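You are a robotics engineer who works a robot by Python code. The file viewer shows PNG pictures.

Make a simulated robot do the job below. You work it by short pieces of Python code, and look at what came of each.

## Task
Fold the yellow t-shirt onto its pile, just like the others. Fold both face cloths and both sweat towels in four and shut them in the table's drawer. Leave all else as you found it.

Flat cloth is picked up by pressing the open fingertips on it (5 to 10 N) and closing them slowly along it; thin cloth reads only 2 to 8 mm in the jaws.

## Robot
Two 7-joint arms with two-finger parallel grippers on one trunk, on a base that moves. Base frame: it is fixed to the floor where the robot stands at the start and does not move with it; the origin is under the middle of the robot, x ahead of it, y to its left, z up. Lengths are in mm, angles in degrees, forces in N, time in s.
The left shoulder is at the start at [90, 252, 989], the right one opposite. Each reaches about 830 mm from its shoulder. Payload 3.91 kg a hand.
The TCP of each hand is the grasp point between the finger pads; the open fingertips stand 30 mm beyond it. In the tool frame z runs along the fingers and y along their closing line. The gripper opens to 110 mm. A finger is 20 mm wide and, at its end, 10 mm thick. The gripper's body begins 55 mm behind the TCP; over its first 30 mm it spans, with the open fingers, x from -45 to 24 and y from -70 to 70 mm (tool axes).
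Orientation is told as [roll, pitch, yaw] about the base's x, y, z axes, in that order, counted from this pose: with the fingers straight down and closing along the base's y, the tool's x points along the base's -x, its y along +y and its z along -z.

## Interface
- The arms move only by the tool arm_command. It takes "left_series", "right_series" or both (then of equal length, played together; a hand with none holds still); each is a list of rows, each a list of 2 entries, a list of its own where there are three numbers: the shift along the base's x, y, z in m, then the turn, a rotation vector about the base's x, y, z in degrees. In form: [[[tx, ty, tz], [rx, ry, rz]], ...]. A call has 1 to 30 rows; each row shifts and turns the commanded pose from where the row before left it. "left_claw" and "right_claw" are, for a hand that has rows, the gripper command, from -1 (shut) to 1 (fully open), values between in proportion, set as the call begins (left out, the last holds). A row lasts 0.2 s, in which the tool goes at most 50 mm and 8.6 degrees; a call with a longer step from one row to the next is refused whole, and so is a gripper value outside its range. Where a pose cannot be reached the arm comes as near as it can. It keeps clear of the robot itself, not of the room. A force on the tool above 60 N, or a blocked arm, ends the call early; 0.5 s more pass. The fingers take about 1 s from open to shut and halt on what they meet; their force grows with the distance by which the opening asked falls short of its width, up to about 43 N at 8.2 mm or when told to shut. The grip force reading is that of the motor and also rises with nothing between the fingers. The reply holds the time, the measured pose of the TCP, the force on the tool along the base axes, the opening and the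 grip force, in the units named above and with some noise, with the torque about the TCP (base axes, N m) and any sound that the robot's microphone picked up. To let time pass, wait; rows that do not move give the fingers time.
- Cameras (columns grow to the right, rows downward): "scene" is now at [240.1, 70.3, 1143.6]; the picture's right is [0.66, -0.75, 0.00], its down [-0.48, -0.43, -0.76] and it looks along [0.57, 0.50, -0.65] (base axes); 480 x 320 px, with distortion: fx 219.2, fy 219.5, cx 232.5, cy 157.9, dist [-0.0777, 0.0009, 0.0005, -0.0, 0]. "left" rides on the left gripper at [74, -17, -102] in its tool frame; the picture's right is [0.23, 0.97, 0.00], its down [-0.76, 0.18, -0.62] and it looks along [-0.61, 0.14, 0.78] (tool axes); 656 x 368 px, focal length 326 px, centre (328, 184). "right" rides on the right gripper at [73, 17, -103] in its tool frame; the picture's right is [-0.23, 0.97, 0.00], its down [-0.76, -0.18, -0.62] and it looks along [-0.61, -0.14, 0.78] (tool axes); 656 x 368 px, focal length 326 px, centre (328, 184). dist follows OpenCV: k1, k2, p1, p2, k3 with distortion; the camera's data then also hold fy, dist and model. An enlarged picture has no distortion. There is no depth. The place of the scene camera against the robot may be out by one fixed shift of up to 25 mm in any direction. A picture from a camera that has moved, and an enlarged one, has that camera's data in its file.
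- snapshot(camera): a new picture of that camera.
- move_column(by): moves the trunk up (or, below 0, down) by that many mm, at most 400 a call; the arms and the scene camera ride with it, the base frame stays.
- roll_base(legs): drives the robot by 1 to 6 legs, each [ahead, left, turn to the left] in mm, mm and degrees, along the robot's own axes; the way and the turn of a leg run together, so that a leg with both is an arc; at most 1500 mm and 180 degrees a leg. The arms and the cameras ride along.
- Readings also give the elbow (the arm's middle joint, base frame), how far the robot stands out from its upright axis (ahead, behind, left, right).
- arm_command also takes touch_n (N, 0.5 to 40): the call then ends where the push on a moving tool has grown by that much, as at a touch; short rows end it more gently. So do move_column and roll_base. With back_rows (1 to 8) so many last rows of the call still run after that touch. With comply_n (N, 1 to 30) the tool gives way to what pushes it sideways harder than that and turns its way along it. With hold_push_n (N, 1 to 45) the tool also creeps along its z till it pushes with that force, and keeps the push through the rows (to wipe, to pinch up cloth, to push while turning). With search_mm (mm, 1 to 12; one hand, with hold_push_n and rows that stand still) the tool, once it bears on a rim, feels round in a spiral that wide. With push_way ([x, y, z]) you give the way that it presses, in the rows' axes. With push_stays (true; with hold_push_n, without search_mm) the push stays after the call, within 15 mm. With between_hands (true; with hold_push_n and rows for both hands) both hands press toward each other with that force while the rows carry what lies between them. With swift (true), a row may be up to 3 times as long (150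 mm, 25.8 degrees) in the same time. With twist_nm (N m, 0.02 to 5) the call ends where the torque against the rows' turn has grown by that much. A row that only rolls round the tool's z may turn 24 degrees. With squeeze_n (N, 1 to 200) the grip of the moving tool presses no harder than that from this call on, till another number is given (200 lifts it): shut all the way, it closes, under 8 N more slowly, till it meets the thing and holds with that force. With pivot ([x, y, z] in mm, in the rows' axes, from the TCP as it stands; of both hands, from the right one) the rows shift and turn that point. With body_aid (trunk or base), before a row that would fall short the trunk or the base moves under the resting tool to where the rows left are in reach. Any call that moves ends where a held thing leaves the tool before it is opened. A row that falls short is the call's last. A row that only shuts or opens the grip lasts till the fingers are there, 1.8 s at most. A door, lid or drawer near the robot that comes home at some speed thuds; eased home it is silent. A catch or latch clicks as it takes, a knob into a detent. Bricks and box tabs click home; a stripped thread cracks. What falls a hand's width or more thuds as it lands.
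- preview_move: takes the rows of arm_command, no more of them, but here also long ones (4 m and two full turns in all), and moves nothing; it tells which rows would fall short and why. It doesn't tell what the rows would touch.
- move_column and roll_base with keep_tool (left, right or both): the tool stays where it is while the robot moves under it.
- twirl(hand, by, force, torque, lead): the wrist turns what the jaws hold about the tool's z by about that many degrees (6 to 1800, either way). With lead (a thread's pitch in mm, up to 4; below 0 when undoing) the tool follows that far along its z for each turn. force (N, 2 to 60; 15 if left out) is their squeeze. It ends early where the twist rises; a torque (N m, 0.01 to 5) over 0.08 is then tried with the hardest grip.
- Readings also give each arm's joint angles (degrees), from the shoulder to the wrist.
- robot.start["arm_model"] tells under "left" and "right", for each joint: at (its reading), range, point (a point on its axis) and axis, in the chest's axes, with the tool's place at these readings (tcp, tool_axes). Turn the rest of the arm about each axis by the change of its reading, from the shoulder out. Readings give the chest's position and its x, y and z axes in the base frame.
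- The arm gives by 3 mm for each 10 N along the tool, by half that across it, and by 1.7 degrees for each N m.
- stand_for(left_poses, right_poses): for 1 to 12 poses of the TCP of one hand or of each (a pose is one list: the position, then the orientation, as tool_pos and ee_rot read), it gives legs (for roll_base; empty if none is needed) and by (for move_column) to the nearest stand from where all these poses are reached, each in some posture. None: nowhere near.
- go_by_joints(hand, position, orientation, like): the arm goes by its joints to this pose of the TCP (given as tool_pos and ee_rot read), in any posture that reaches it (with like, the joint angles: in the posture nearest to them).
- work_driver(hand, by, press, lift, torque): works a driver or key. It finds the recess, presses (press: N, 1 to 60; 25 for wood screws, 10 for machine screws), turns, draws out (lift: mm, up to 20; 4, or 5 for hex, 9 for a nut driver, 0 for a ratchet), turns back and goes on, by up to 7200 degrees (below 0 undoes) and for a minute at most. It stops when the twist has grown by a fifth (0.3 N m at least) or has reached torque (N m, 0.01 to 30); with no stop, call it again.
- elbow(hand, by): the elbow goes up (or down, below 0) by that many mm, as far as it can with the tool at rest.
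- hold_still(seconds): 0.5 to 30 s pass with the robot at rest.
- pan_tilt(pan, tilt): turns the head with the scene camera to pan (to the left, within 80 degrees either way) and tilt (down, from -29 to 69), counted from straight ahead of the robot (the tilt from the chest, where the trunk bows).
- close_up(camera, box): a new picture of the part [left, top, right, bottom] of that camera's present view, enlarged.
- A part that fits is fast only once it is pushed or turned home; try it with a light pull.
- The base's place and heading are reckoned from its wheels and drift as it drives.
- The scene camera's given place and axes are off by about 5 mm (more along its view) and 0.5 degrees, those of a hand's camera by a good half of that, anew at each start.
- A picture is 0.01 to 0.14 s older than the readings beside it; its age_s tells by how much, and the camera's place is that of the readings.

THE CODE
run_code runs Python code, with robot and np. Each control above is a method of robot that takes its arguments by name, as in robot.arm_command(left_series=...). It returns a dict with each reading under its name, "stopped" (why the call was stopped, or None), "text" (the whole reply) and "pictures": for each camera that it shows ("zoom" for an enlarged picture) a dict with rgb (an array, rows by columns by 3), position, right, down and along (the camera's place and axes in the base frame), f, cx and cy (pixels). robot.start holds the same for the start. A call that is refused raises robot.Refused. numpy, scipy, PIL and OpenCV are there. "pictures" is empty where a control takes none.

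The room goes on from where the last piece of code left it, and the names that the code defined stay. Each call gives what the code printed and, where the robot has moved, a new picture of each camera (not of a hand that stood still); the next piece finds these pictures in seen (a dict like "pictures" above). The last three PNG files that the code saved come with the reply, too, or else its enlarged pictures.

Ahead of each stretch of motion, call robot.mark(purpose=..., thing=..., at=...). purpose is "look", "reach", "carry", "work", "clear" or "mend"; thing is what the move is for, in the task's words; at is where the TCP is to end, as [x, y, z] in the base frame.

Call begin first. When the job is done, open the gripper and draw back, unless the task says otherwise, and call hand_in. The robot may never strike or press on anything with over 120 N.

Request:
begin()

```text
The code runs in /workdir/runs/start0.
time_s: 0.0
left_tool_pos: [308.9, 367.4, 889.1]
left_ee_rot: [-0.3, -0.3, 0.4]
left_contact_force: [0.0, 0.0, 0.0]
left_wrist_torque: [0.0, 0.0, 0.0]
left_opening: 110.0
left_gripper_force: 0.1
left_joint angles: [32.5, 85.0, 28.4, 142.7, 106.9, -108.3, 54.5]
left_elbow: [115.0, 585.0, 973.2]
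right_tool_pos: [426.4, 54.1, 1006.4]
right_ee_rot: [-0.3, -0.1, 0.1]
right_contact_force: [0.0, 0.0, 0.0]
right_wrist_torque: [0.0, 0.0, 0.0]
right_opening: 110.0
right_gripper_force: 0.0
right_joint angles: [153.5, 4.1, -84.8, 88.5, 117.1, -97.5, 87.3]
right_elbow: [386.0, -245.9, 1144.0]
trunk travel left (down, up): [-248.0, 267.0]
robot x, y, heading: [1.9, 2.1, 0.2]
stands out: [480.0, 320.0, 660.0, 320.0]
chest position: [73.9, 0.0, 1000.7]
chest axes: [[0.8056, 0.0, -0.5924], [0.0, 1.0, 0.0], [0.5924, 0.0, 0.8056]]
head pan, tilt: [41.3, 40.2]
at 0 s; pictures: scene, right, left
```

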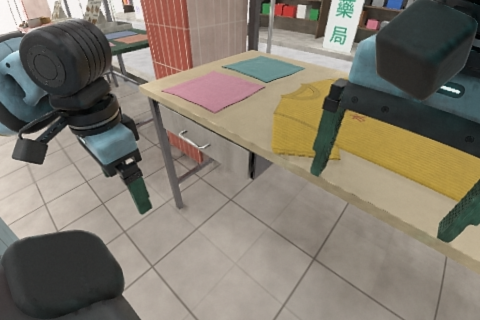

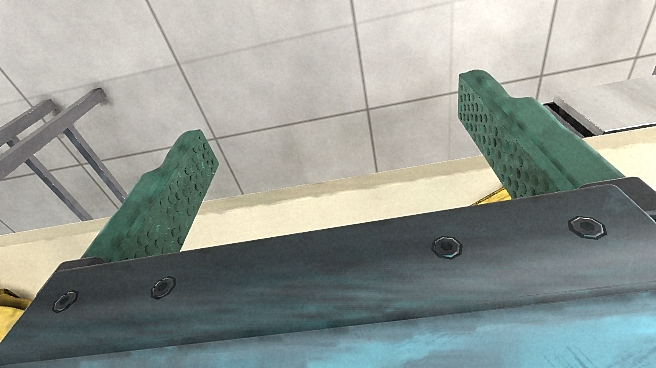

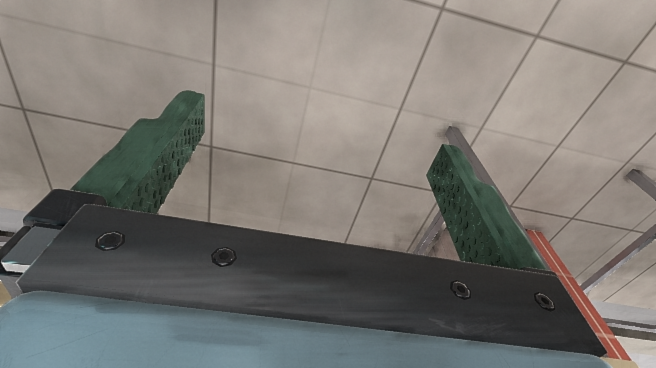

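```python
import pprint
s=robot.start
for k,v in s.items():
    if k not in('pictures','text'): print(k, v)
for c,p in s['pictures'].items():
    print(c,{k:(v if k!='rgb' else v.shape) for k,v in p.items()})
r=robot.close_up(camera='scene',box=[120,30,360,190])
print({k:(v if k!='rgb' else v.shape) for k,v in r['pictures']['zoom'].items()})
```

```text
stopped None
time_s 0.0
left_tool_pos [308.9, 367.4, 889.1]
left_ee_rot [-0.3, -0.3, 0.4]
left_contact_force [0.0, 0.0, 0.0]
left_wrist_torque [0.0, 0.0, 0.0]
left_opening 110.0
left_gripper_force 0.1
left_joint angles [32.5, 85.0, 28.4, 142.7, 106.9, -108.3, 54.5]
left_elbow [115.0, 585.0, 973.2]
right_tool_pos [426.4, 54.1, 1006.4]
right_ee_rot [-0.3, -0.1, 0.1]
right_contact_force [0.0, 0.0, 0.0]
right_wrist_torque [0.0, 0.0, 0.0]
right_opening 110.0
right_gripper_force 0.0
right_joint angles [153.5, 4.1, -84.8, 88.5, 117.1, -97.5, 87.3]
right_elbow [386.0, -245.9, 1144.0]
trunk travel left (down, up) [-248.0, 267.0]
robot x, y, heading [1.9, 2.1, 0.2]
stands out [480.0, 320.0, 660.0, 320.0]
chest position [73.9, 0.0, 1000.7]
chest axes [[0.8056, 0.0, -0.5924], [0.0, 1.0, 0.0], [0.5924, 0.0, 0.8056]]
head pan, tilt [41.3, 40.2]
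arm_model {'left': {'at': [32.5, 85.01, 28.4, 142.7, 106.86, -108.26, 54.48], 'range': [[-66.0, 170.0], [-23.0, 147.0], [-147.0, 147.0], [2.0, 144.0], [-164.0, 164.0], [-115.0, 115.0], [-172.0, 172.0]], 'point': [[20.0, 182.0, 0.0], [20.0, 252.0, 0.0], [24.7, 351.5, -7.3], [50.2, 584.8, 1.7], [88.0, 528.4, 78.9], [142.0, 368.1, 201.5], [174.8, 367.9, 157.4]], 'axis': [[0.0, -1.0, 0.0], [0.8434, 0.0, 0.5373], [-0.0468, -0.9962, 0.0734], [0.872, -0.0765, -0.4835], [-0.2581, 0.7674, -0.587], [-0.6509, -0.5871, -0.4813], [-0.597, 0.0044, 0.8022]], 'slides': [False, False, False, False, False, False, False], 'tcp': [255.4, 367.3, 49.1], 'tool_axes': [[-0.8022, -0.0075, -0.597], [-0.0034, 1.0, -0.008], [0.597, -0.0044, -0.8022]]}, 'right': {'at': [153.54, 4.11, -84.8, 88.48, 117.06, -97.55, 87.27], 'range': [[-66.0, 170.0], [-23.0, 147.0], [-147.0, 147.0], [2.0, 144.0], [-164.0, 164.0], [-115.0, 115.0], [-172.0, 172.0]], 'point': [[20.0, -182.0, 0.0], [20.0, -252.0, 0.0], [64.4, -259.2, 89.2], [166.4, -246.1, 300.3], [176.1, -151.6, 339.6], [168.3, 55.4, 366.3], [200.9, 55.1, 322.1]], 'axis': [[0.0, -1.0, 0.0], [0.8953, 0.0, -0.4456], [0.4444, -0.0718, 0.8929], [-0.8945, -0.0905, 0.4379], [-0.0375, 0.9911, 0.1281], [0.8037, -0.0462, 0.5933], [0.5937, -0.006, -0.8047]], 'slides': [False, False, False, False, False, False, False], 'tcp': [281.0, 54.3, 213.5], 'tool_axes': [[-0.8047, -0.0014, -0.5937], [0.0024, 1.0, -0.0057], [0.5937, -0.006, -0.8047]]}}
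scene {'position': array([ 240.1,   70.3, 1143.6]), 'right': array([ 0.6594, -0.7518,  0.    ]), 'down': array([-0.485 , -0.4254, -0.7641]), 'along': array([ 0.5745,  0.5039, -0.6451]), 'f': 219.2, 'cx': 232.5, 'cy': 157.9, 'fy': 219.5, 'dist': array([-0.0777,  0.0009,  0.0005, -0.    ,  0.    ]), 'model': 'radial', 'age_s': 0.027, 'rgb': (320, 480, 3)}
right {'position': array([ 352.3,   72.2, 1108.8]), 'right': array([ 0.2262,  0.9741, -0.0058]), 'down': array([ 0.7601, -0.1728,  0.6263]), 'along': array([ 0.6091, -0.1462, -0.7795]), 'f': 326.1, 'cx': 328.0, 'cy': 184.0, 'age_s': 0.037, 'rgb': (368, 656, 3)}
left {'position': array([234.7, 350.5, 990.9]), 'right': array([-0.2339,  0.9722, -0.0064]), 'down': array([0.7562, 0.1861, 0.6273]), 'along': array([ 0.6111,  0.1419, -0.7787]), 'f': 326.1, 'cx': 328.0, 'cy': 184.0, 'age_s': 0.02, 'rgb': (368, 656, 3)}
{'position': array([ 240.1,   70.3, 1143.6]), 'right': array([ 0.6594, -0.7518,  0.    ]), 'down': array([-0.485 , -0.4254, -0.7641]), 'along': array([ 0.5745,  0.5039, -0.6451]), 'f': 413.8, 'cx': 223.9, 'cy': 257.1, 'age_s': 0.027, 'rgb': (320, 480, 3)}
at 0 s; pictures: 002_zoom.png
```

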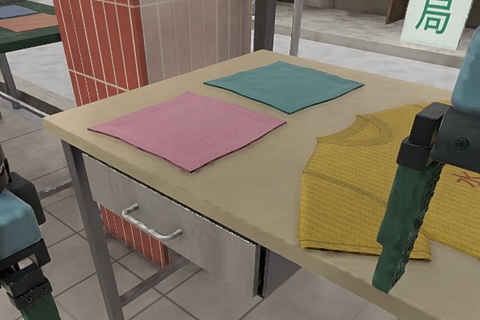

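```python
from PIL import Image
import cv2
def save(p,name,scale=1):
    im=Image.fromarray(p['rgb'])
    if scale!=1: im=im.resize((int(im.width*scale),int(im.height*scale)),Image.LANCZOS)
    im.save(name)
def short(r):
    for k,v in r.items():
        if k in('pictures','text'): continue
        print(k,v)
robot.mark(purpose='look',thing='table with the t-shirt, pile and towels',at=[426,54,1006])
r=robot.pan_tilt(pan=-35,tilt=35)
short(r)
p=robot.snapshot(camera='scene')['pictures']['scene']
save(p,'a.png',2)
P1=p
```

```text
stopped None
time_s 1.9
left_tool_pos [308.9, 367.4, 889.1]
left_ee_rot [-0.3, -0.3, 0.4]
left_contact_force [-0.1, 0.0, 0.1]
left_wrist_torque [0.01, -0.01, 0.0]
left_opening 110.0
left_gripper_force 0.0
left_joint angles [32.5, 85.0, 28.4, 142.7, 106.9, -108.3, 54.5]
left_elbow [115.0, 585.0, 973.2]
right_tool_pos [426.4, 54.1, 1006.4]
right_ee_rot [-0.3, -0.1, 0.1]
right_contact_force [0.2, 0.1, 0.0]
right_wrist_torque [-0.02, 0.02, 0.0]
right_opening 110.0
right_gripper_force 0.0
right_joint angles [153.5, 4.1, -84.8, 88.5, 117.1, -97.5, 87.3]
right_elbow [386.0, -245.9, 1144.0]
trunk travel left (down, up) [-248.0, 267.0]
robot x, y, heading [1.9, 2.1, 0.2]
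stands out [480.0, 320.0, 660.0, 320.0]
chest position [73.9, 0.0, 1000.7]
chest axes [[0.8056, 0.0, -0.5924], [0.0, 1.0, 0.0], [0.5924, 0.0, 0.8056]]
head pan, tilt [-34.9, 35.0]
at 2 s; pictures: scene, a.png
```

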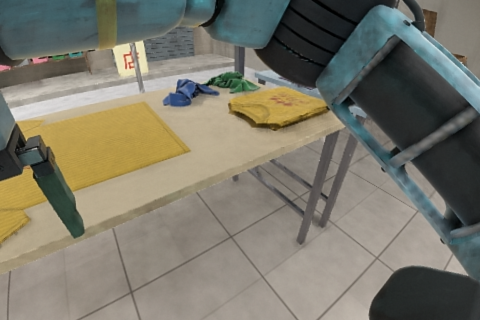

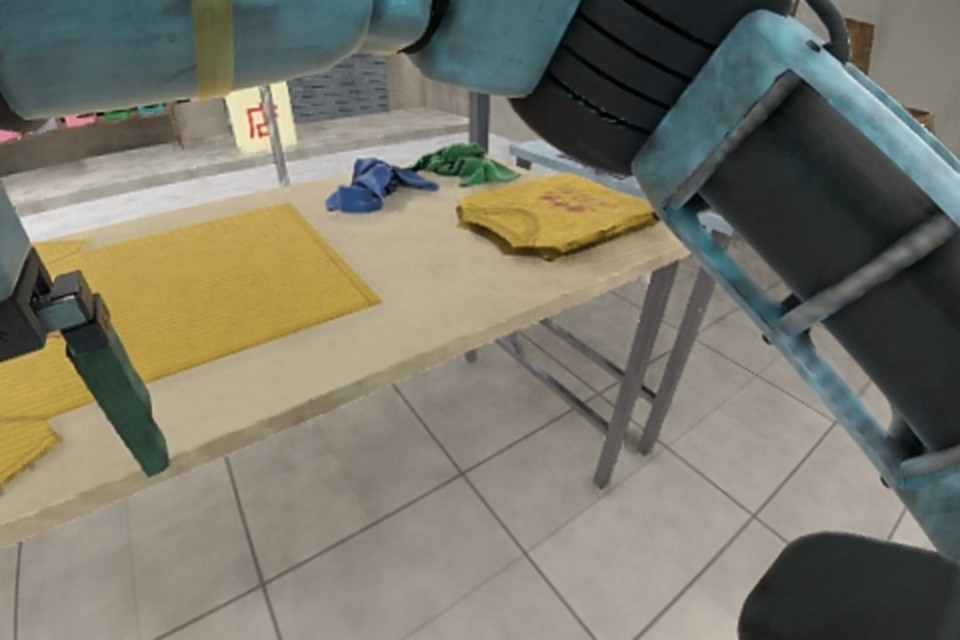

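```python
Z1=robot.close_up(camera='scene',box=[215,65,345,150])['pictures']['zoom']; save(Z1,'a.png',2)
Z2=robot.close_up(camera='scene',box=[150,55,270,135])['pictures']['zoom']; save(Z2,'b.png',2)
Z3=robot.close_up(camera='scene',box=[0,80,240,260])['pictures']['zoom']; save(Z3,'c.png',2)
for Z in (P1,Z1,Z2,Z3): print({k:(v if k!='rgb' else v.shape) for k,v in Z.items()})
```

```text
{'position': array([ 251.3,  -63.8, 1153.4]), 'right': array([-0.5722, -0.8201,  0.    ]), 'down': array([-0.4705,  0.3282, -0.8191]), 'along': array([ 0.6718, -0.4686, -0.5737]), 'f': 219.2, 'cx': 232.5, 'cy': 157.9, 'fy': 219.5, 'dist': array([-0.0777,  0.0009,  0.0005, -0.    ,  0.    ]), 'model': 'radial', 'age_s': 0.046, 'rgb': (320, 480, 3)}
{'position': array([ 251.3,  -63.8, 1153.4]), 'right': array([-0.5722, -0.8201,  0.    ]), 'down': array([-0.4705,  0.3282, -0.8191]), 'along': array([ 0.6718, -0.4686, -0.5737]), 'f': 781.6, 'cx': 63.4, 'cy': 345.8, 'age_s': 0.046, 'rgb': (320, 480, 3)}
{'position': array([ 251.3,  -63.8, 1153.4]), 'right': array([-0.5722, -0.8201,  0.    ]), 'down': array([-0.4705,  0.3282, -0.8191]), 'along': array([ 0.6718, -0.4686, -0.5737]), 'f': 843.8, 'cx': 329.9, 'cy': 408.0, 'age_s': 0.046, 'rgb': (320, 480, 3)}
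{'position': array([ 251.3,  -63.8, 1153.4]), 'right': array([-0.5722, -0.8201,  0.    ]), 'down': array([-0.4705,  0.3282, -0.8191]), 'along': array([ 0.6718, -0.4686, -0.5737]), 'f': 339.1, 'cx': 442.1, 'cy': 137.7, 'age_s': 0.046, 'rgb': (320, 480, 3)}
at 2 s; pictures: a.png, b.png, c.png
```

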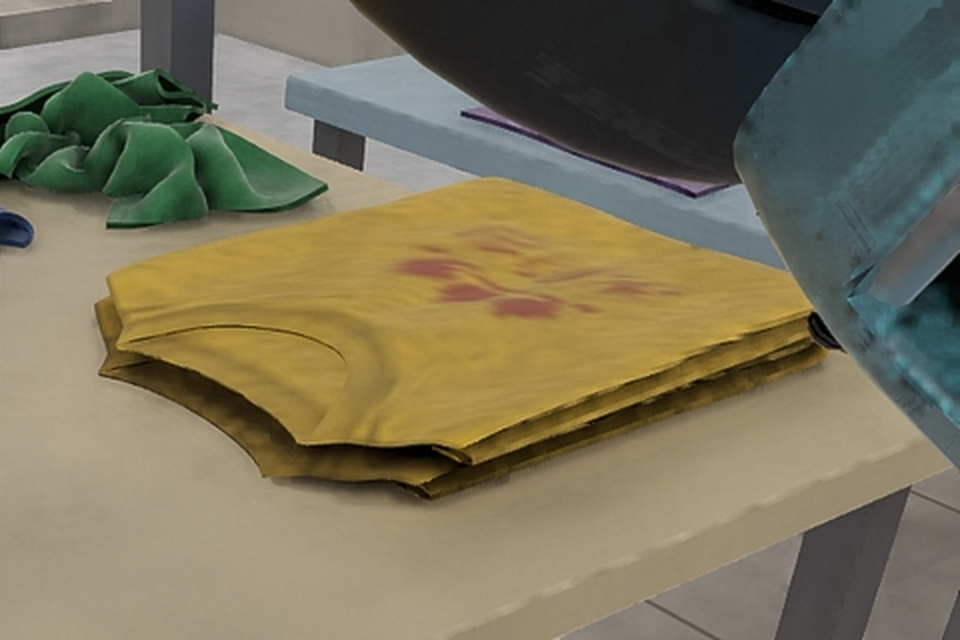

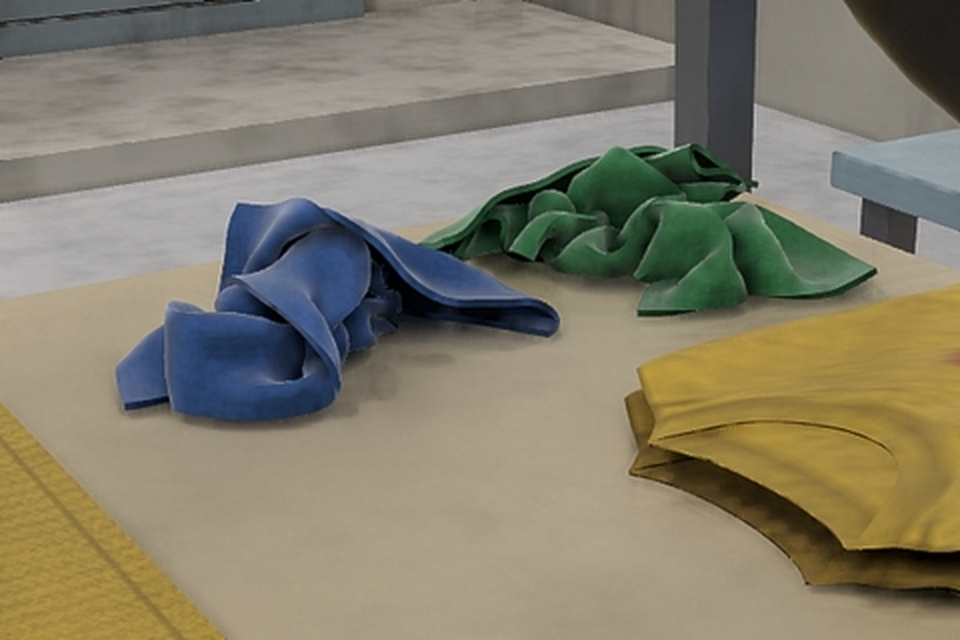

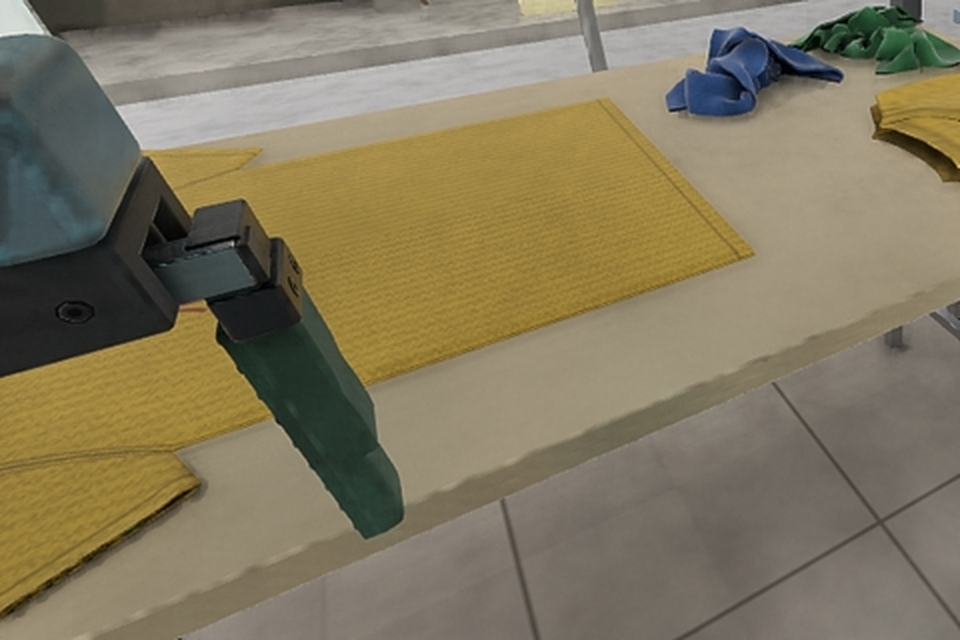

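```python
def ray(p,u,v):
    f=p['f']; fy=p.get('fy',f)
    x=(u-p['cx'])/f; y=(v-p['cy'])/fy
    if 'dist' in p and p['dist'] is not None:
        K=np.array([[f,0,p['cx']],[0,fy,p['cy']],[0,0,1]])
        q=cv2.undistortPointsIter(np.array([[[u,v]]],float),K,np.array(p['dist'],float),None,None,(cv2.TERM_CRITERIA_COUNT,50,1e-9))[0,0]
        x,y=q
    d=np.array(p['along'])+x*np.array(p['right'])+y*np.array(p['down'])
    return np.array(p['position'],float),d/np.linalg.norm(d)
def onz(p,u,v,z):
    o,d=ray(p,u,v); return o+d*(z-o[2])/d[2]
def proj(p,X):
    X=np.asarray(X,float); d=X-np.array(p['position'])
    zc=d@np.array(p['along']); x=(d@np.array(p['right']))/zc; y=(d@np.array(p['down']))/zc
    if 'dist' in p and p['dist'] is not None:
        k1,k2,p1,p2,k3=p['dist']; r2=x*x+y*y; s=1+k1*r2+k2*r2*r2+k3*r2**3
        bad=r2>3.0
        x,y=x*s+2*p1*x*y+p2*(r2+2*x*x), y*s+p1*(r2+2*y*y)+2*p2*x*y
        zc=np.where(bad,-1,zc)
    return p['cx']+p['f']*x, p['cy']+p.get('fy',p['f'])*y, zc
def tri(*obs):
    A=np.zeros((3,3));b=np.zeros(3);rs=[]
    for p,u,v in obs:
        o,d=ray(p,u,v); M=np.eye(3)-np.outer(d,d); A+=M;b+=M@o; rs.append((o,M))
    X=np.linalg.solve(A,b)
    return X.round(1),[round(float(np.linalg.norm(M@(X-o))),1) for o,M in rs]
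S0=robot.start['pictures']['scene']; R0=robot.start['pictures']['right']; L0=robot.start['pictures']['left']
Z0=dict(position=S0['position'],right=S0['right'],down=S0['down'],along=S0['along'],f=413.8,cx=223.9,cy=257.1)
print(tri((Z0,432,259),(Z3,201/2,484/2)))
print(tri((S0,341,159),(Z3,201/2,484/2)))
# floor checks: table legs
print(onz(S0,179,208,0), onz(P1,301,244,0))
for z in (700,740,780):
    print(z,onz(Z0,43,121,z).round(),onz(Z0,263,50,z).round(),onz(Z0,62,140,z-25).round(), onz(Z3,753/2,256/2,z).round(), onz(Z3,609/2,97/2,z).round())
save(S0,'a.png',2)
```

```text
(array([737.8, 138.5, 787.9]), [1.2, 1.2])
(array([734.2, 137. , 790.7]), [1.1, 1.1])
[658.74493902 893.65047857   0.        ] [ 636.61012321 -829.96777291    0.        ]
700 [ 742. 1166.  700.] [1725. 1161.  700.] [ 736. 1074.  675.] [ 907. -327.  700.] [1552. -345.  700.]
740 [ 697. 1067.  740.] [1591. 1063.  740.] [694. 988. 715.] [ 849. -304.  740.] [1437. -320.  740.]
780 [652. 968. 780.] [1458.  964.  780.] [651. 902. 755.] [ 791. -280.  780.] [1323. -295.  780.]
at 2 s; pictures: a.png
```

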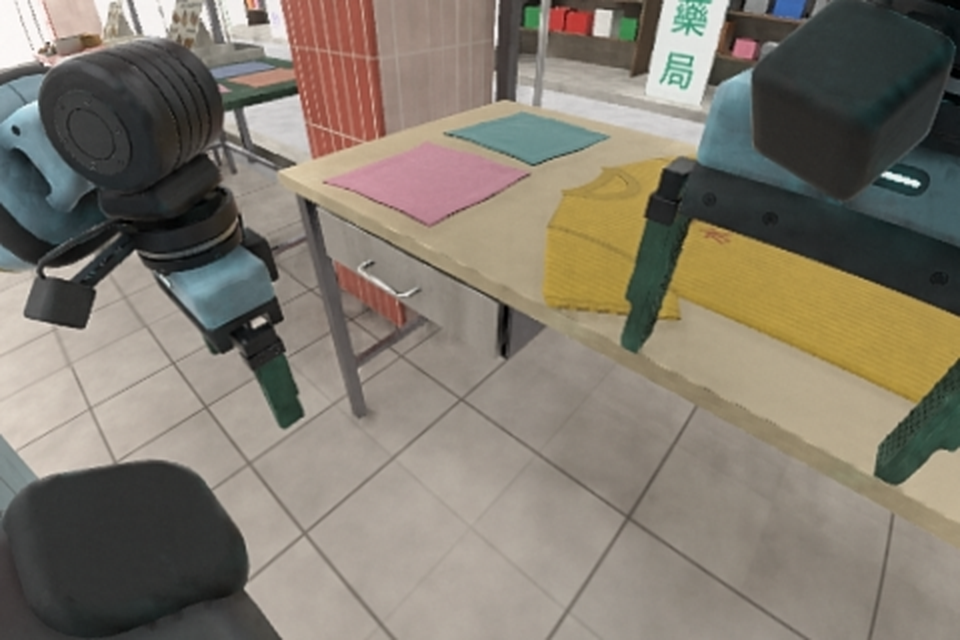

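```python
def st(r,keys=('time_s','stopped')):
    out=[f"t={r['time_s']} stop={r['stopped']}"]
    for h in('left','right'):
        if h+'_tool_pos' in r:
            out.append(f"{h}: p={r[h+'_tool_pos']} rot={r[h+'_ee_rot']} F={r[h+'_contact_force']} open={r[h+'_opening']} gf={r[h+'_gripper_force']} j={r[h+'_joint angles']} el={r[h+'_elbow']}")
    out.append(f"base={r.get('robot x, y, heading')} chest={r.get('chest position')} cx={r.get('chest axes',[0])[0]} trav={r.get('trunk travel left (down, up)')} out={r.get('stands out')} head={r.get('head pan, tilt')}")
    known={'stopped','time_s','pictures','text','robot x, y, heading','chest position','chest axes','trunk travel left (down, up)','stands out','head pan, tilt'}
    for k,v in r.items():
        if k not in known and not k.startswith(('left_','right_')): out.append(f"{k}: {v}")
    print('\n'.join(out))
robot.mark(purpose='look',thing='table with the t-shirt, pile and towels',at=[309,-367,1130])
r=robot.go_by_joints(hand='right',position=[309,-367,900],orientation=[0,0,0],like=[32.5,85,28.4,142.7,106.9,-108.3,54.5]); st(r)
r=robot.move_column(by=240); st(r)
r=robot.pan_tilt(pan=0,tilt=40); st(r)
P2=robot.snapshot(camera='scene')['pictures']['scene']; save(P2,'a.png',2)
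```

```text
t=6.9 stop=None
left: p=[308.9, 367.4, 889.1] rot=[-0.2, -0.3, 0.4] F=[0.0, -0.3, 0.1] open=110.0 gf=0.1 j=[32.5, 85.0, 28.3, 142.7, 106.8, -108.2, 54.5] el=[115.0, 585.0, 973.2]
right: p=[309.2, -366.7, 900.2] rot=[-0.1, 0.1, -0.1] F=[0.5, -0.3, -0.1] open=110.0 gf=0.1 j=[36.5, 87.6, 25.5, 141.8, 109.2, -107.7, 54.3] el=[117.0, -585.2, 988.1]
base=[1.9, 2.1, 0.2] chest=[73.8, 0.1, 1001.1] cx=[0.8058, 0.0, -0.5922] trav=[-248.0, 267.0] out=[420.0, 320.0, 660.0, 650.0] head=[-34.9, 35.0]
t=10.4 stop=None
left: p=[309.5, 367.5, 1127.6] rot=[-0.3, 0.1, 0.5] F=[0.4, -0.2, 0.2] open=110.0 gf=0.1 j=[7.2, 112.4, 12.7, 131.6, 110.8, -79.4, 43.9] el=[69.9, 557.1, 1363.1]
right: p=[308.9, -367.3, 1138.6] rot=[0.2, 0.0, -0.1] F=[-0.1, -0.1, -0.2] open=110.0 gf=0.1 j=[8.7, 113.5, 12.8, 131.1, 112.7, -80.0, 42.9] el=[67.0, -553.9, 1370.0]
base=[2.0, 2.1, 0.2] chest=[6.2, 0.1, 1239.2] cx=[0.9718, 0.0, -0.2357] trav=[-488.0, 27.0] out=[360.0, 280.0, 640.0, 630.0] head=[-34.9, 35.0]
t=11.9 stop=None
left: p=[309.1, 367.5, 1128.8] rot=[-0.3, -0.1, 0.5] F=[-0.1, -0.1, 0.1] open=110.0 gf=0.0 j=[7.4, 112.3, 12.7, 131.6, 110.8, -79.5, 44.0] el=[68.9, 557.1, 1363.0]
right: p=[308.9, -367.1, 1139.5] rot=[0.1, 0.2, -0.1] F=[0.4, -0.5, 0.1] open=110.0 gf=0.1 j=[8.5, 113.8, 13.0, 131.0, 113.0, -80.0, 42.9] el=[67.0, -554.2, 1372.0]
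base=[1.9, 2.1, 0.2] chest=[5.9, 0.2, 1239.4] cx=[0.972, 0.0, -0.2351] trav=[-488.0, 27.0] out=[360.0, 280.0, 640.0, 630.0] head=[0.0, 40.0]
at 12 s; pictures: scene, right, left, a.png
```

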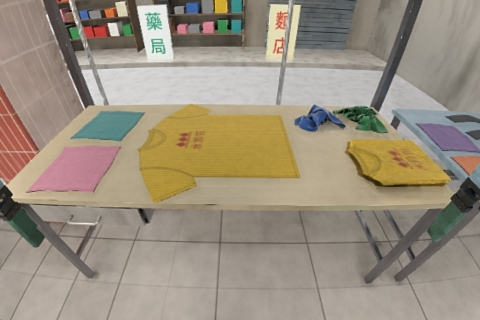

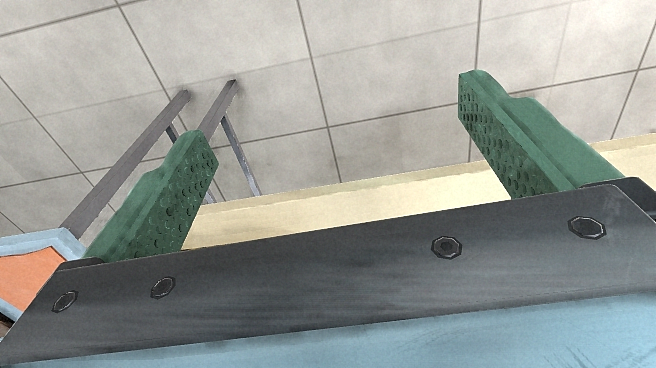

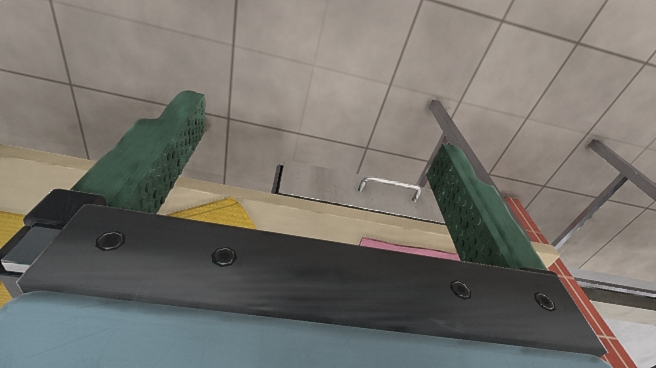

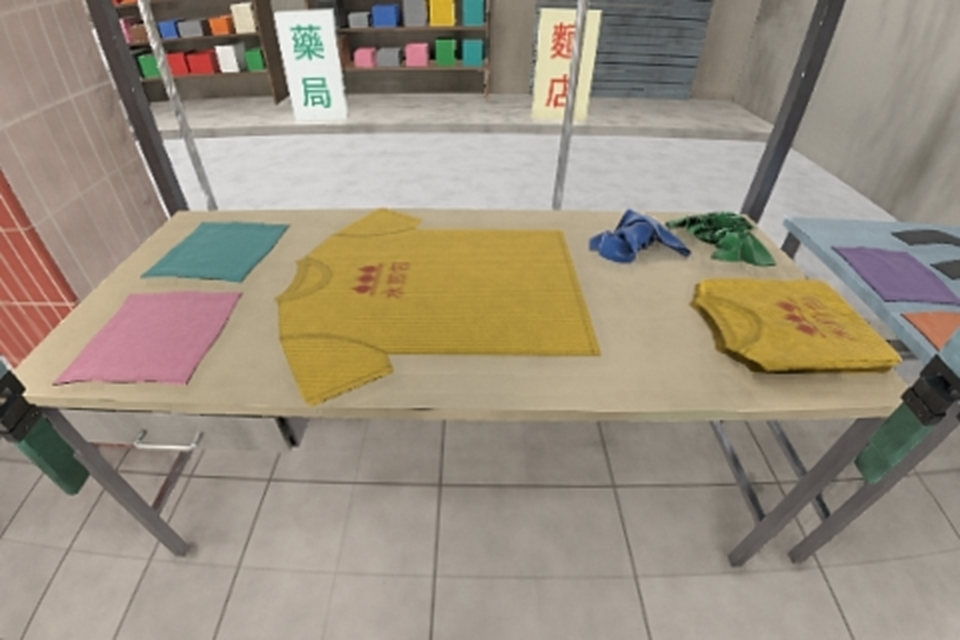

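```python
def zoom(box,cam='scene'):
    return robot.close_up(camera=cam,box=[int(b) for b in box])['pictures']['zoom']
def ortho(ps,z,x0,x1,y0,y1,res=1.5,grid=100,name=None,pts=None):
    xs=np.arange(x1,x0,-res); ys=np.arange(y1,y0,-res)
    X,Y=np.meshgrid(xs,ys,indexing='ij'); W=np.stack([X,Y,np.full_like(X,z)],-1)
    out=np.zeros(X.shape+(3,),np.uint8); best=np.zeros(X.shape)
    for p in ps:
        u,v,zc=proj(p,W); h,w=p['rgb'].shape[:2]
        ok=(zc>0)&(u>=0)&(u<w-1)&(v>=0)&(v<h-1)
        m=np.minimum(np.minimum(u,w-1-u),np.minimum(v,h-1-v))
        sc=np.where(ok,p['f']/np.maximum(zc,1)*(1+0.001*np.clip(m,0,200)),0)
        im=cv2.remap(p['rgb'],u.astype(np.float32),v.astype(np.float32),cv2.INTER_CUBIC)
        t=sc>best; out[t]=im[t]; best[t]=sc[t]
    raw=out.copy()
    if grid:
        ov=out.copy()
        for gx in np.arange(np.ceil(x0/grid)*grid,x1,grid):
            r_=int(round((x1-gx)/res)); cv2.line(ov,(0,r_),(out.shape[1],r_),(255,255,255),1)
        for gy in np.arange(np.ceil(y0/grid)*grid,y1,grid):
            c=int(round((y1-gy)/res)); cv2.line(ov,(c,0),(c,out.shape[0]),(255,255,255),1)
        out=cv2.addWeighted(out,0.7,ov,0.3,0)
        for gx in np.arange(np.ceil(x0/grid)*grid,x1,grid):
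            r_=int(round((x1-gx)/res)); cv2.putText(out,str(int(gx)),(2,r_-2),0,0.4,(255,0,0),1)
        for gy in np.arange(np.ceil(y0/grid)*grid,y1,grid):
            c=int(round((y1-gy)/res)); cv2.putText(out,str(int(gy)),(c+2,12),0,0.4,(255,0,0),1)
    if pts is not None:
        for q in pts: cv2.circle(out,(int(round((y1-q[1])/res)),int(round((x1-q[0])/res))),4,(255,0,255),1)
    if name: Image.fromarray(out).save(name)
    return raw
def tiles(box,nx,ny,cam='scene'):
    l,t,r_,b=box; out=[]
    w=(r_-l)/nx; h=(b-t)/ny
    for i in range(nx):
        for j in range(ny):
            out.append(zoom([max(0,l+i*w-5),max(0,t+j*h-4),min(480,l+(i+1)*w+5),min(320,t+(j+1)*h+4)],cam))
    return out
T2=tiles([0,90,480,225],5,2)
ortho(T2,790,580,1500,-950,1000,res=1.4,name='a.png')
Zp=zoom([335,125,465,200]); save(Zp,'b.png',2)
Zs=zoom([130,98,250,210]); save(Zs,'c.png',2)
```

```text
at 12 s; pictures: a.png, b.png, c.png
```

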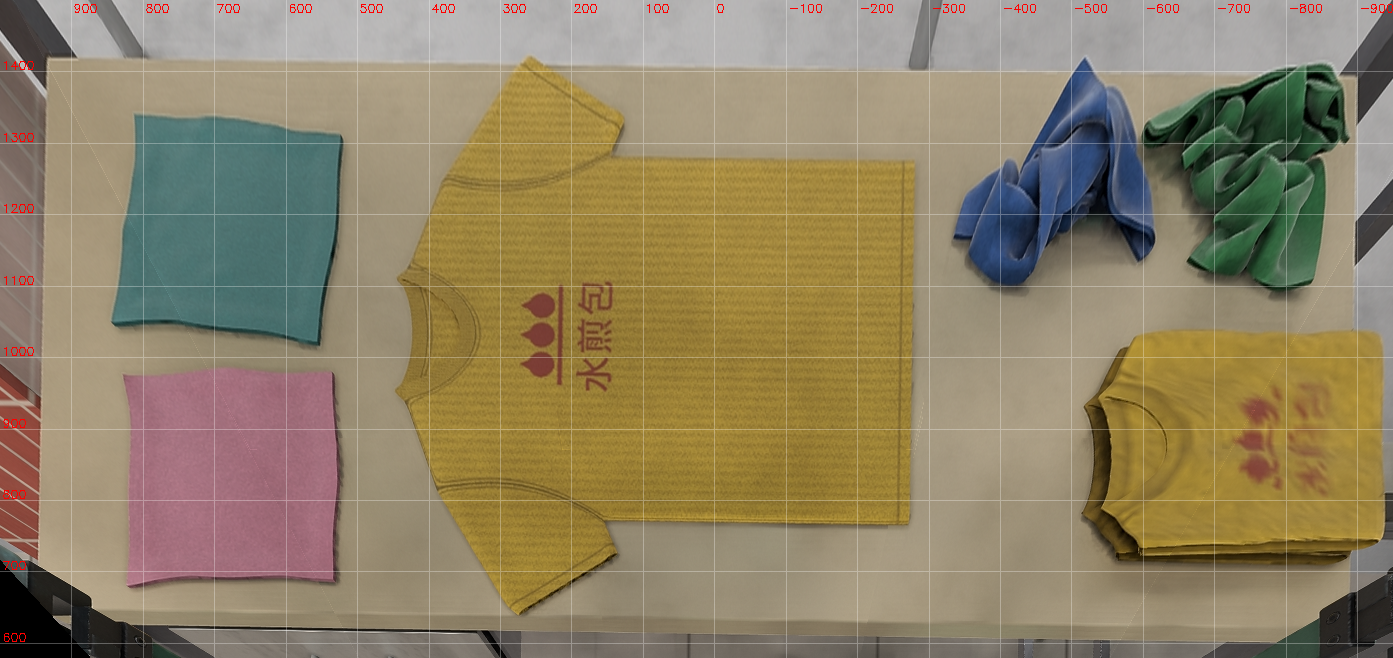

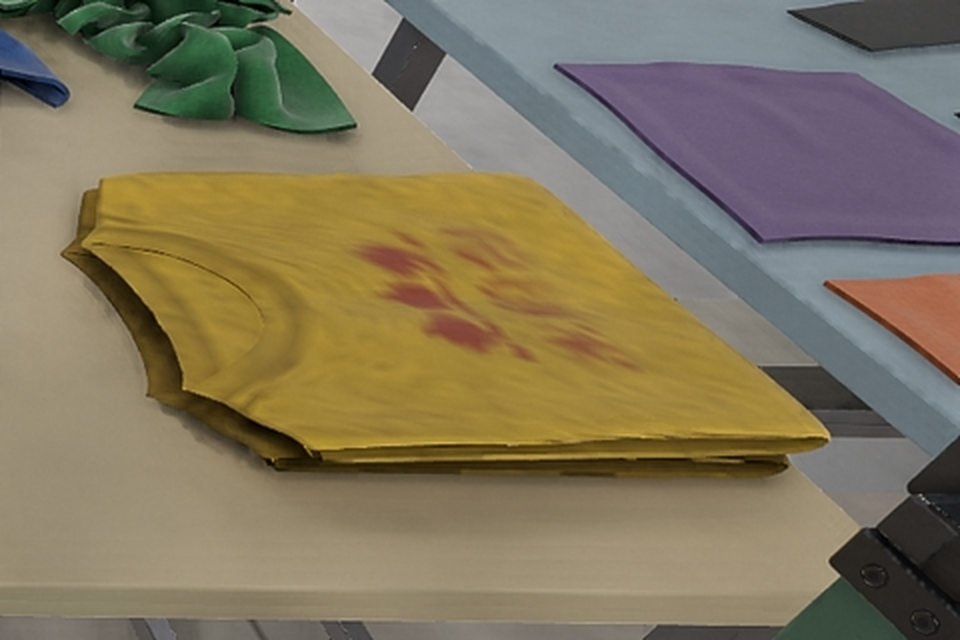

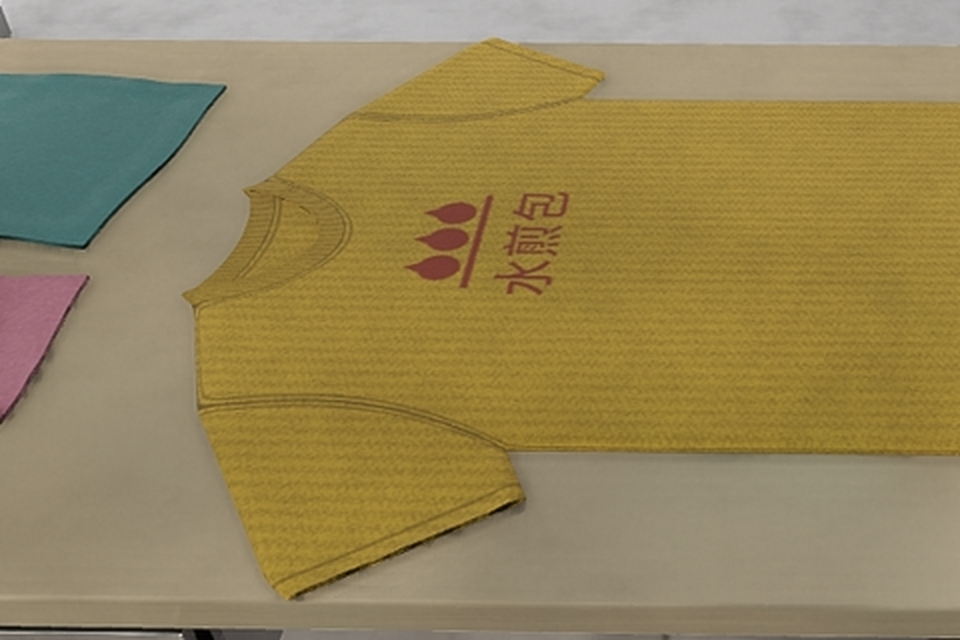

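```python
def t2(*o): return tri(*[(p,u/2,v/2) for p,u,v in o])
print('collar far',t2((Z1,118,345),(Zp,80,246)))
print('collar near',t2((Z1,300,444),(Zp,183,390)))
print('shoulder near',t2((Z1,470,463),(Zp,318,461)))
print('shoulder far',t2((Z1,108,276),(Zp,101,179)))
print('fold far',t2((Z1,490,178),(Zp,525,177)))
print('low collar far',t2((Z1,99,374),(Zp,62,254)))
print('low collar near',t2((Z1,263,477),(Zp,148,396)))
print('low shoulder near',t2((Z1,430,498),(Zp,275,471)))
print('print',t2((Z1,392,269),(Zp,353,252)),t2((Z1,522,308),(Zp,462,333)))
print('green corner',t2((Z1,327,187),(Zp,356,125)),t2((Z1,108,225),(Zp,135,106)))
print('sleeve',t2((Z3,201,484),(Zs,525,497)),tri((Z0,432,259),(Zs,525/2,497/2)))
print('sleeve far',t2((Z3,262,149),(Zs,605,75)))
print('sleeve tip',tri((Z0,300,247),(Zs,289/2,597/2)))
print('pink',tri((Z0,287,121),(Zs,89/2,276/2)),'teal',tri((Z0,365,85),(Zs,226/2,85/2)),tri((Z0,290,113),(Zs,85/2,247/2)))
for z in (820,): ortho([Zp],z,650,1100,-950,-450,res=0.7,grid=50,name='a.png')
for pos in ([1280,300,820],[1160,300,820],[1050,300,820]):
  for rot in ([0,0,0],[0,-30,0]):
    try:
        r=robot.stand_for(left_poses=[[*pos,*rot]],right_poses=[[pos[0],-300,820,*rot]]); print(pos,rot,r['text'])
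    except Exception as e: print(e)
```

```text
collar far (array([ 879.7, -495.3,  837.6]), [1.0, 1.0])
collar near (array([ 739.1, -500.1,  836.5]), [0.3, 0.3])
shoulder near (array([ 681.1, -550.7,  836.2]), [0.0, 0.0])
shoulder far (array([ 950.6, -537.5,  844. ]), [1.1, 1.1])
fold far (array([ 959.8, -850.6,  841.2]), [2.2, 2.2])
low collar far (array([ 903.9, -500.5,  811.7]), [0.3, 0.3])
low collar near (array([ 758.2, -495.9,  812.8]), [0.1, 0.1])
low shoulder near (array([ 689.4, -537.4,  818.9]), [0.4, 0.4])
print (array([ 860. , -667.2,  848.1]), [0.4, 0.4]) (array([ 786.1, -695.4,  842.4]), [1.3, 1.3])
green corner (array([1059.6, -795.7,  820.3]), [0.1, 0.1]) (array([1100. , -639.7,  812.5]), [0.8, 0.8])
sleeve (array([715.8, 131.4, 803.9]), [2.3, 2.3]) (array([715.9, 134.5, 801.9]), [1.1, 1.1])
sleeve far (array([1297.7,  120.3,  809.3]), [2.9, 2.9])
sleeve tip (array([637.1, 276.3, 793.4]), [4.4, 4.4])
pink (array([952.1, 519.2, 808.1]), [2.1, 2.1]) teal (array([1291.1,  514.6,  799.9]), [1.3, 1.3]) (array([992.5, 539. , 808.1]), [2.5, 2.5])
[1280, 300, 820] [0, 0, 0] legs: None
by: None
[1280, 300, 820] [0, -30, 0] legs: [[525.0, 0.0, 0.0]]
by: -200.0
[1160, 300, 820] [0, 0, 0] legs: [[525.0, 0.0, 0.0]]
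by: -200.0
[1160, 300, 820] [0, -30, 0] legs: [[525.0, 0.0, 0.0]]
by: -100.0
[1050, 300, 820] [0, 0, 0] legs: [[525.0, 0.0, 0.0]]
by: -100.0
[1050, 300, 820] [0, -30, 0] legs: [[375.0, 0.0, 0.0]]
by: -200.0
at 12 s; pictures: scene, a.png
```

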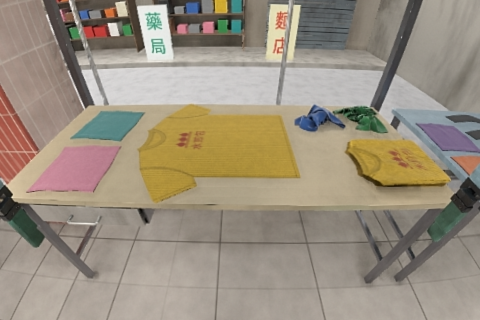

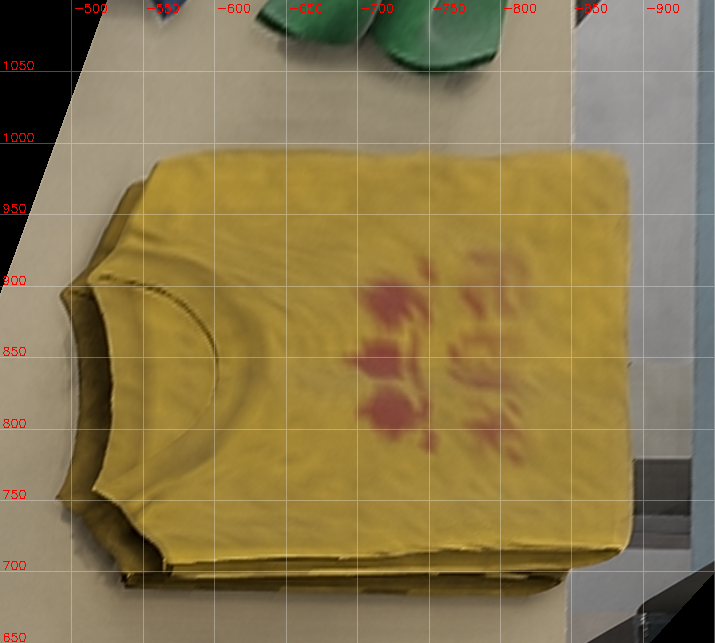

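```python
print({k:v for k,v in P2.items() if k!='rgb'})
Zd=zoom([0,185,180,305]); save(Zd,'b.png',2)
ZL=zoom([200,60,460,230],'left'); save(ZL,'c.png',1.5)
L2=seen['left'] if 'left' in seen else None
robot.mark(purpose='look',thing='room between my base and the table',at=[309,367,1129])
r=robot.pan_tilt(pan=0,tilt=69); st(r)
P3=robot.snapshot(camera='scene')['pictures']['scene']; save(P3,'a.png',2)
print({k:v for k,v in P3.items() if k!='rgb'})
```

```text
{'position': array([ 153.6,    0. , 1407.8]), 'right': array([ 3.e-04, -1.e+00,  0.e+00]), 'down': array([-6.425e-01, -2.000e-04, -7.663e-01]), 'along': array([ 7.663e-01,  2.000e-04, -6.425e-01]), 'f': 219.2, 'cx': 232.5, 'cy': 157.9, 'fy': 219.5, 'dist': array([-0.0777,  0.0009,  0.0005, -0.    ,  0.    ]), 'model': 'radial', 'age_s': 0.022}
t=13.2 stop=None
left: p=[309.0, 367.5, 1129.1] rot=[-0.3, -0.1, 0.5] F=[0.0, -0.2, 0.2] open=110.0 gf=0.0 j=[7.4, 112.3, 12.7, 131.7, 110.8, -79.5, 44.0] el=[68.9, 557.1, 1363.0]
right: p=[308.8, -367.0, 1139.8] rot=[0.1, 0.2, -0.1] F=[0.2, -0.1, -0.1] open=110.0 gf=0.0 j=[8.5, 113.8, 13.0, 131.0, 113.0, -80.1, 42.9] el=[67.0, -554.2, 1372.0]
base=[1.9, 2.1, 0.2] chest=[5.9, 0.2, 1239.4] cx=[0.972, 0.0, -0.235] trav=[-488.0, 27.0] out=[360.0, 280.0, 640.0, 630.0] head=[0.0, 68.7]
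{'position': array([ 113. ,    0. , 1363.4]), 'right': array([ 4.e-04, -1.e+00,  0.e+00]), 'down': array([-9.318e-01, -3.000e-04, -3.629e-01]), 'along': array([ 3.629e-01,  1.000e-04, -9.318e-01]), 'f': 219.2, 'cx': 232.5, 'cy': 157.9, 'fy': 219.5, 'dist': array([-0.0777,  0.0009,  0.0005, -0.    ,  0.    ]), 'model': 'radial', 'age_s': 0.015}
at 13 s; pictures: scene, b.png, c.png, a.png
```

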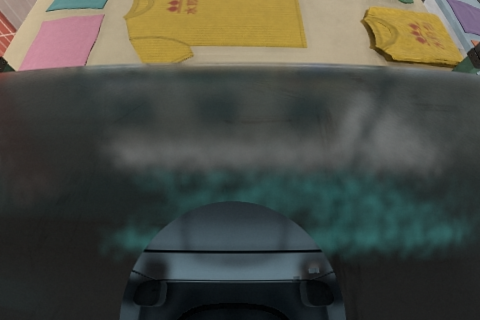

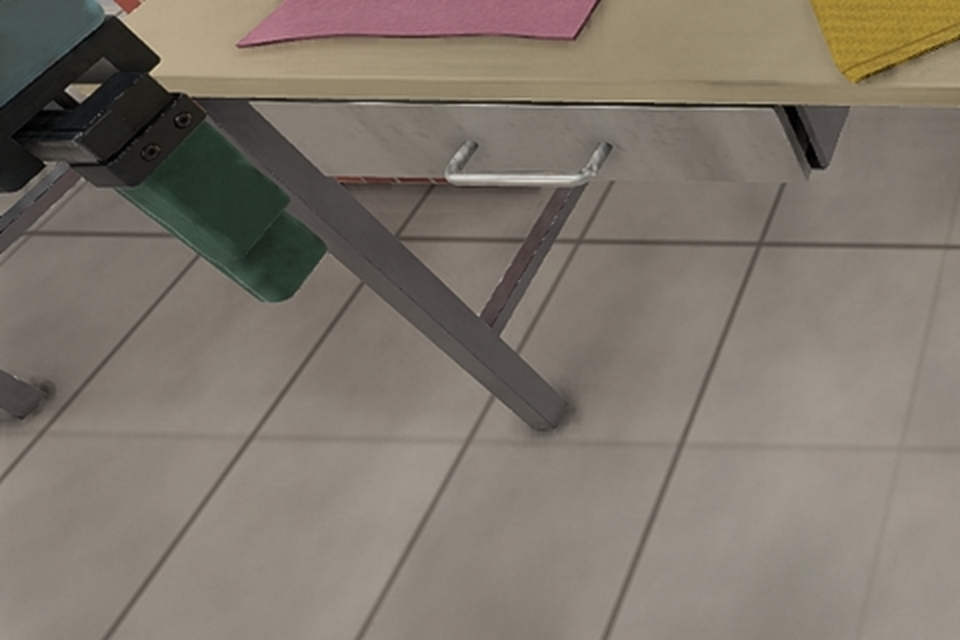

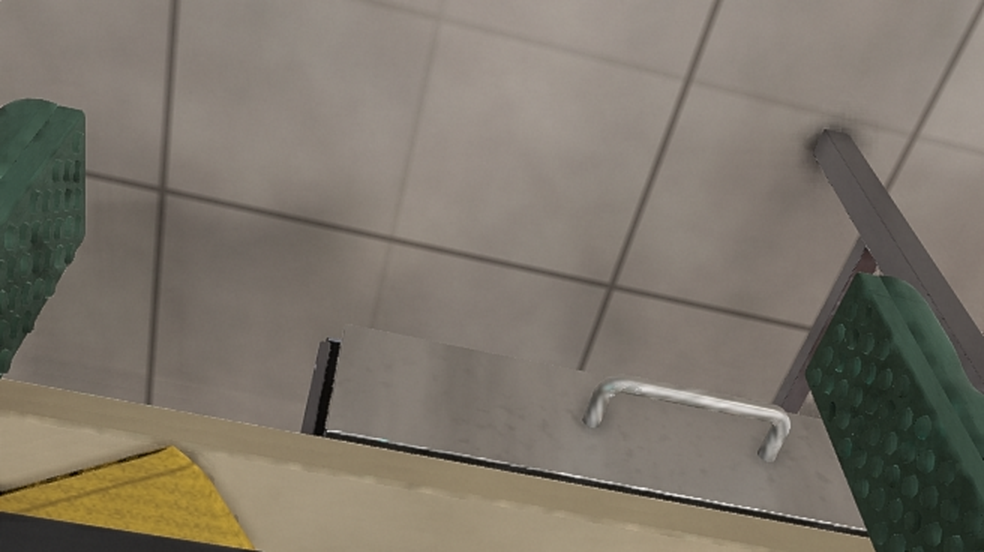

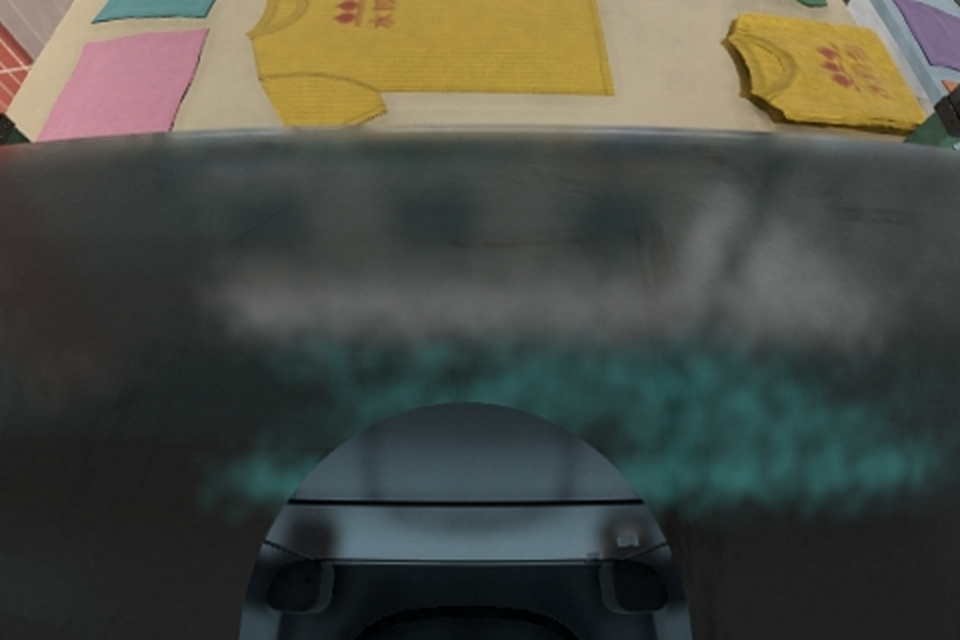

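```python
def t3(*o): return tri(*[(p,u/s_,v/s_) for p,u,v,s_ in o])
print('handle L root',t3((Zd,472,144,2),(ZL,767,457,1.5),(Z0,137,206,1)))
print('handle R root',t3((Zd,607,146,2),(ZL,591,423,1.5),(Z0,179,232,1)))
print('handle L bend',t3((Zd,451,178,2),(ZL,783,415,1.5),(Z0,124,213,1)))
print('handle R bend',t3((Zd,587,181,2),(ZL,608,387,1.5),(Z0,167,239,1)))
print('front bottom R',t3((Zd,806,181,2),(ZL,346,324,1.5)))
print('leg foot',t3((Zd,545,430,2),(ZL,826,129,1.5)))
print('sleeve tip',t3((Zd,855,81,2),(ZL,171,446,1.5)))
import time
for x in (900,950,1000,1050,1100,1150,1200,1230,1260):
    t=time.time()
    r=robot.stand_for(left_poses=[[x,250,830,0,0,0]],right_poses=[[x,-250,830,0,0,0]]); print(x,r['text'].replace('\n',' '),round(time.time()-t,1))
for y in (900,1100,1300,1600):
    r=robot.stand_for(right_poses=[[100,-y,830,0,0,0]]); print(y,r['text'].replace('\n',' '))
```

```text
handle L root (array([636.3, 634.2, 708.7]), [2.6, 4.1, 4.1])
handle R root (array([634.2, 514.1, 708.3]), [3.4, 5.8, 6.3])
handle L bend (array([599.7, 628.2, 712.6]), [2.4, 2.8, 2.6])
handle R bend (array([603.2, 515.1, 708.2]), [4.5, 6.6, 3.4])
front bottom R (array([639.9, 350.6, 650.2]), [3.5, 3.5])
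leg foot (array([641. , 851.4,  65.4]), [7.9, 7.9])
sleeve tip (array([638.3, 271.1, 798.2]), [2.7, 2.7])
900 legs: [[375.0, 0.0, 0.0]] by: -100.0 0.2
950 legs: [[375.0, 0.0, 0.0]] by: -200.0 0.2
1000 legs: [[450.0, 0.0, 0.0]] by: -100.0 0.2
1050 legs: [[525.0, 0.0, 0.0]] by: -100.0 0.2
1100 legs: [[525.0, 0.0, 0.0]] by: -200.0 0.2
1150 legs: [[525.0, 0.0, 0.0]] by: -200.0 0.2
1200 legs: [[600.0, 225.0, 0.0]] by: -100.0 0.2
1230 legs: None by: None 0.2
1260 legs: None by: None 0.2
900 legs: [[0.0, -150.0, 0.0]] by: -100.0
1100 legs: [[0.0, -375.0, 0.0]] by: -100.0
1300 legs: [[0.0, -600.0, 0.0]] by: 0.0
1600 legs: [[0.0, -900.0, 0.0]] by: 0.0
at 13 s; pictures: scene
```

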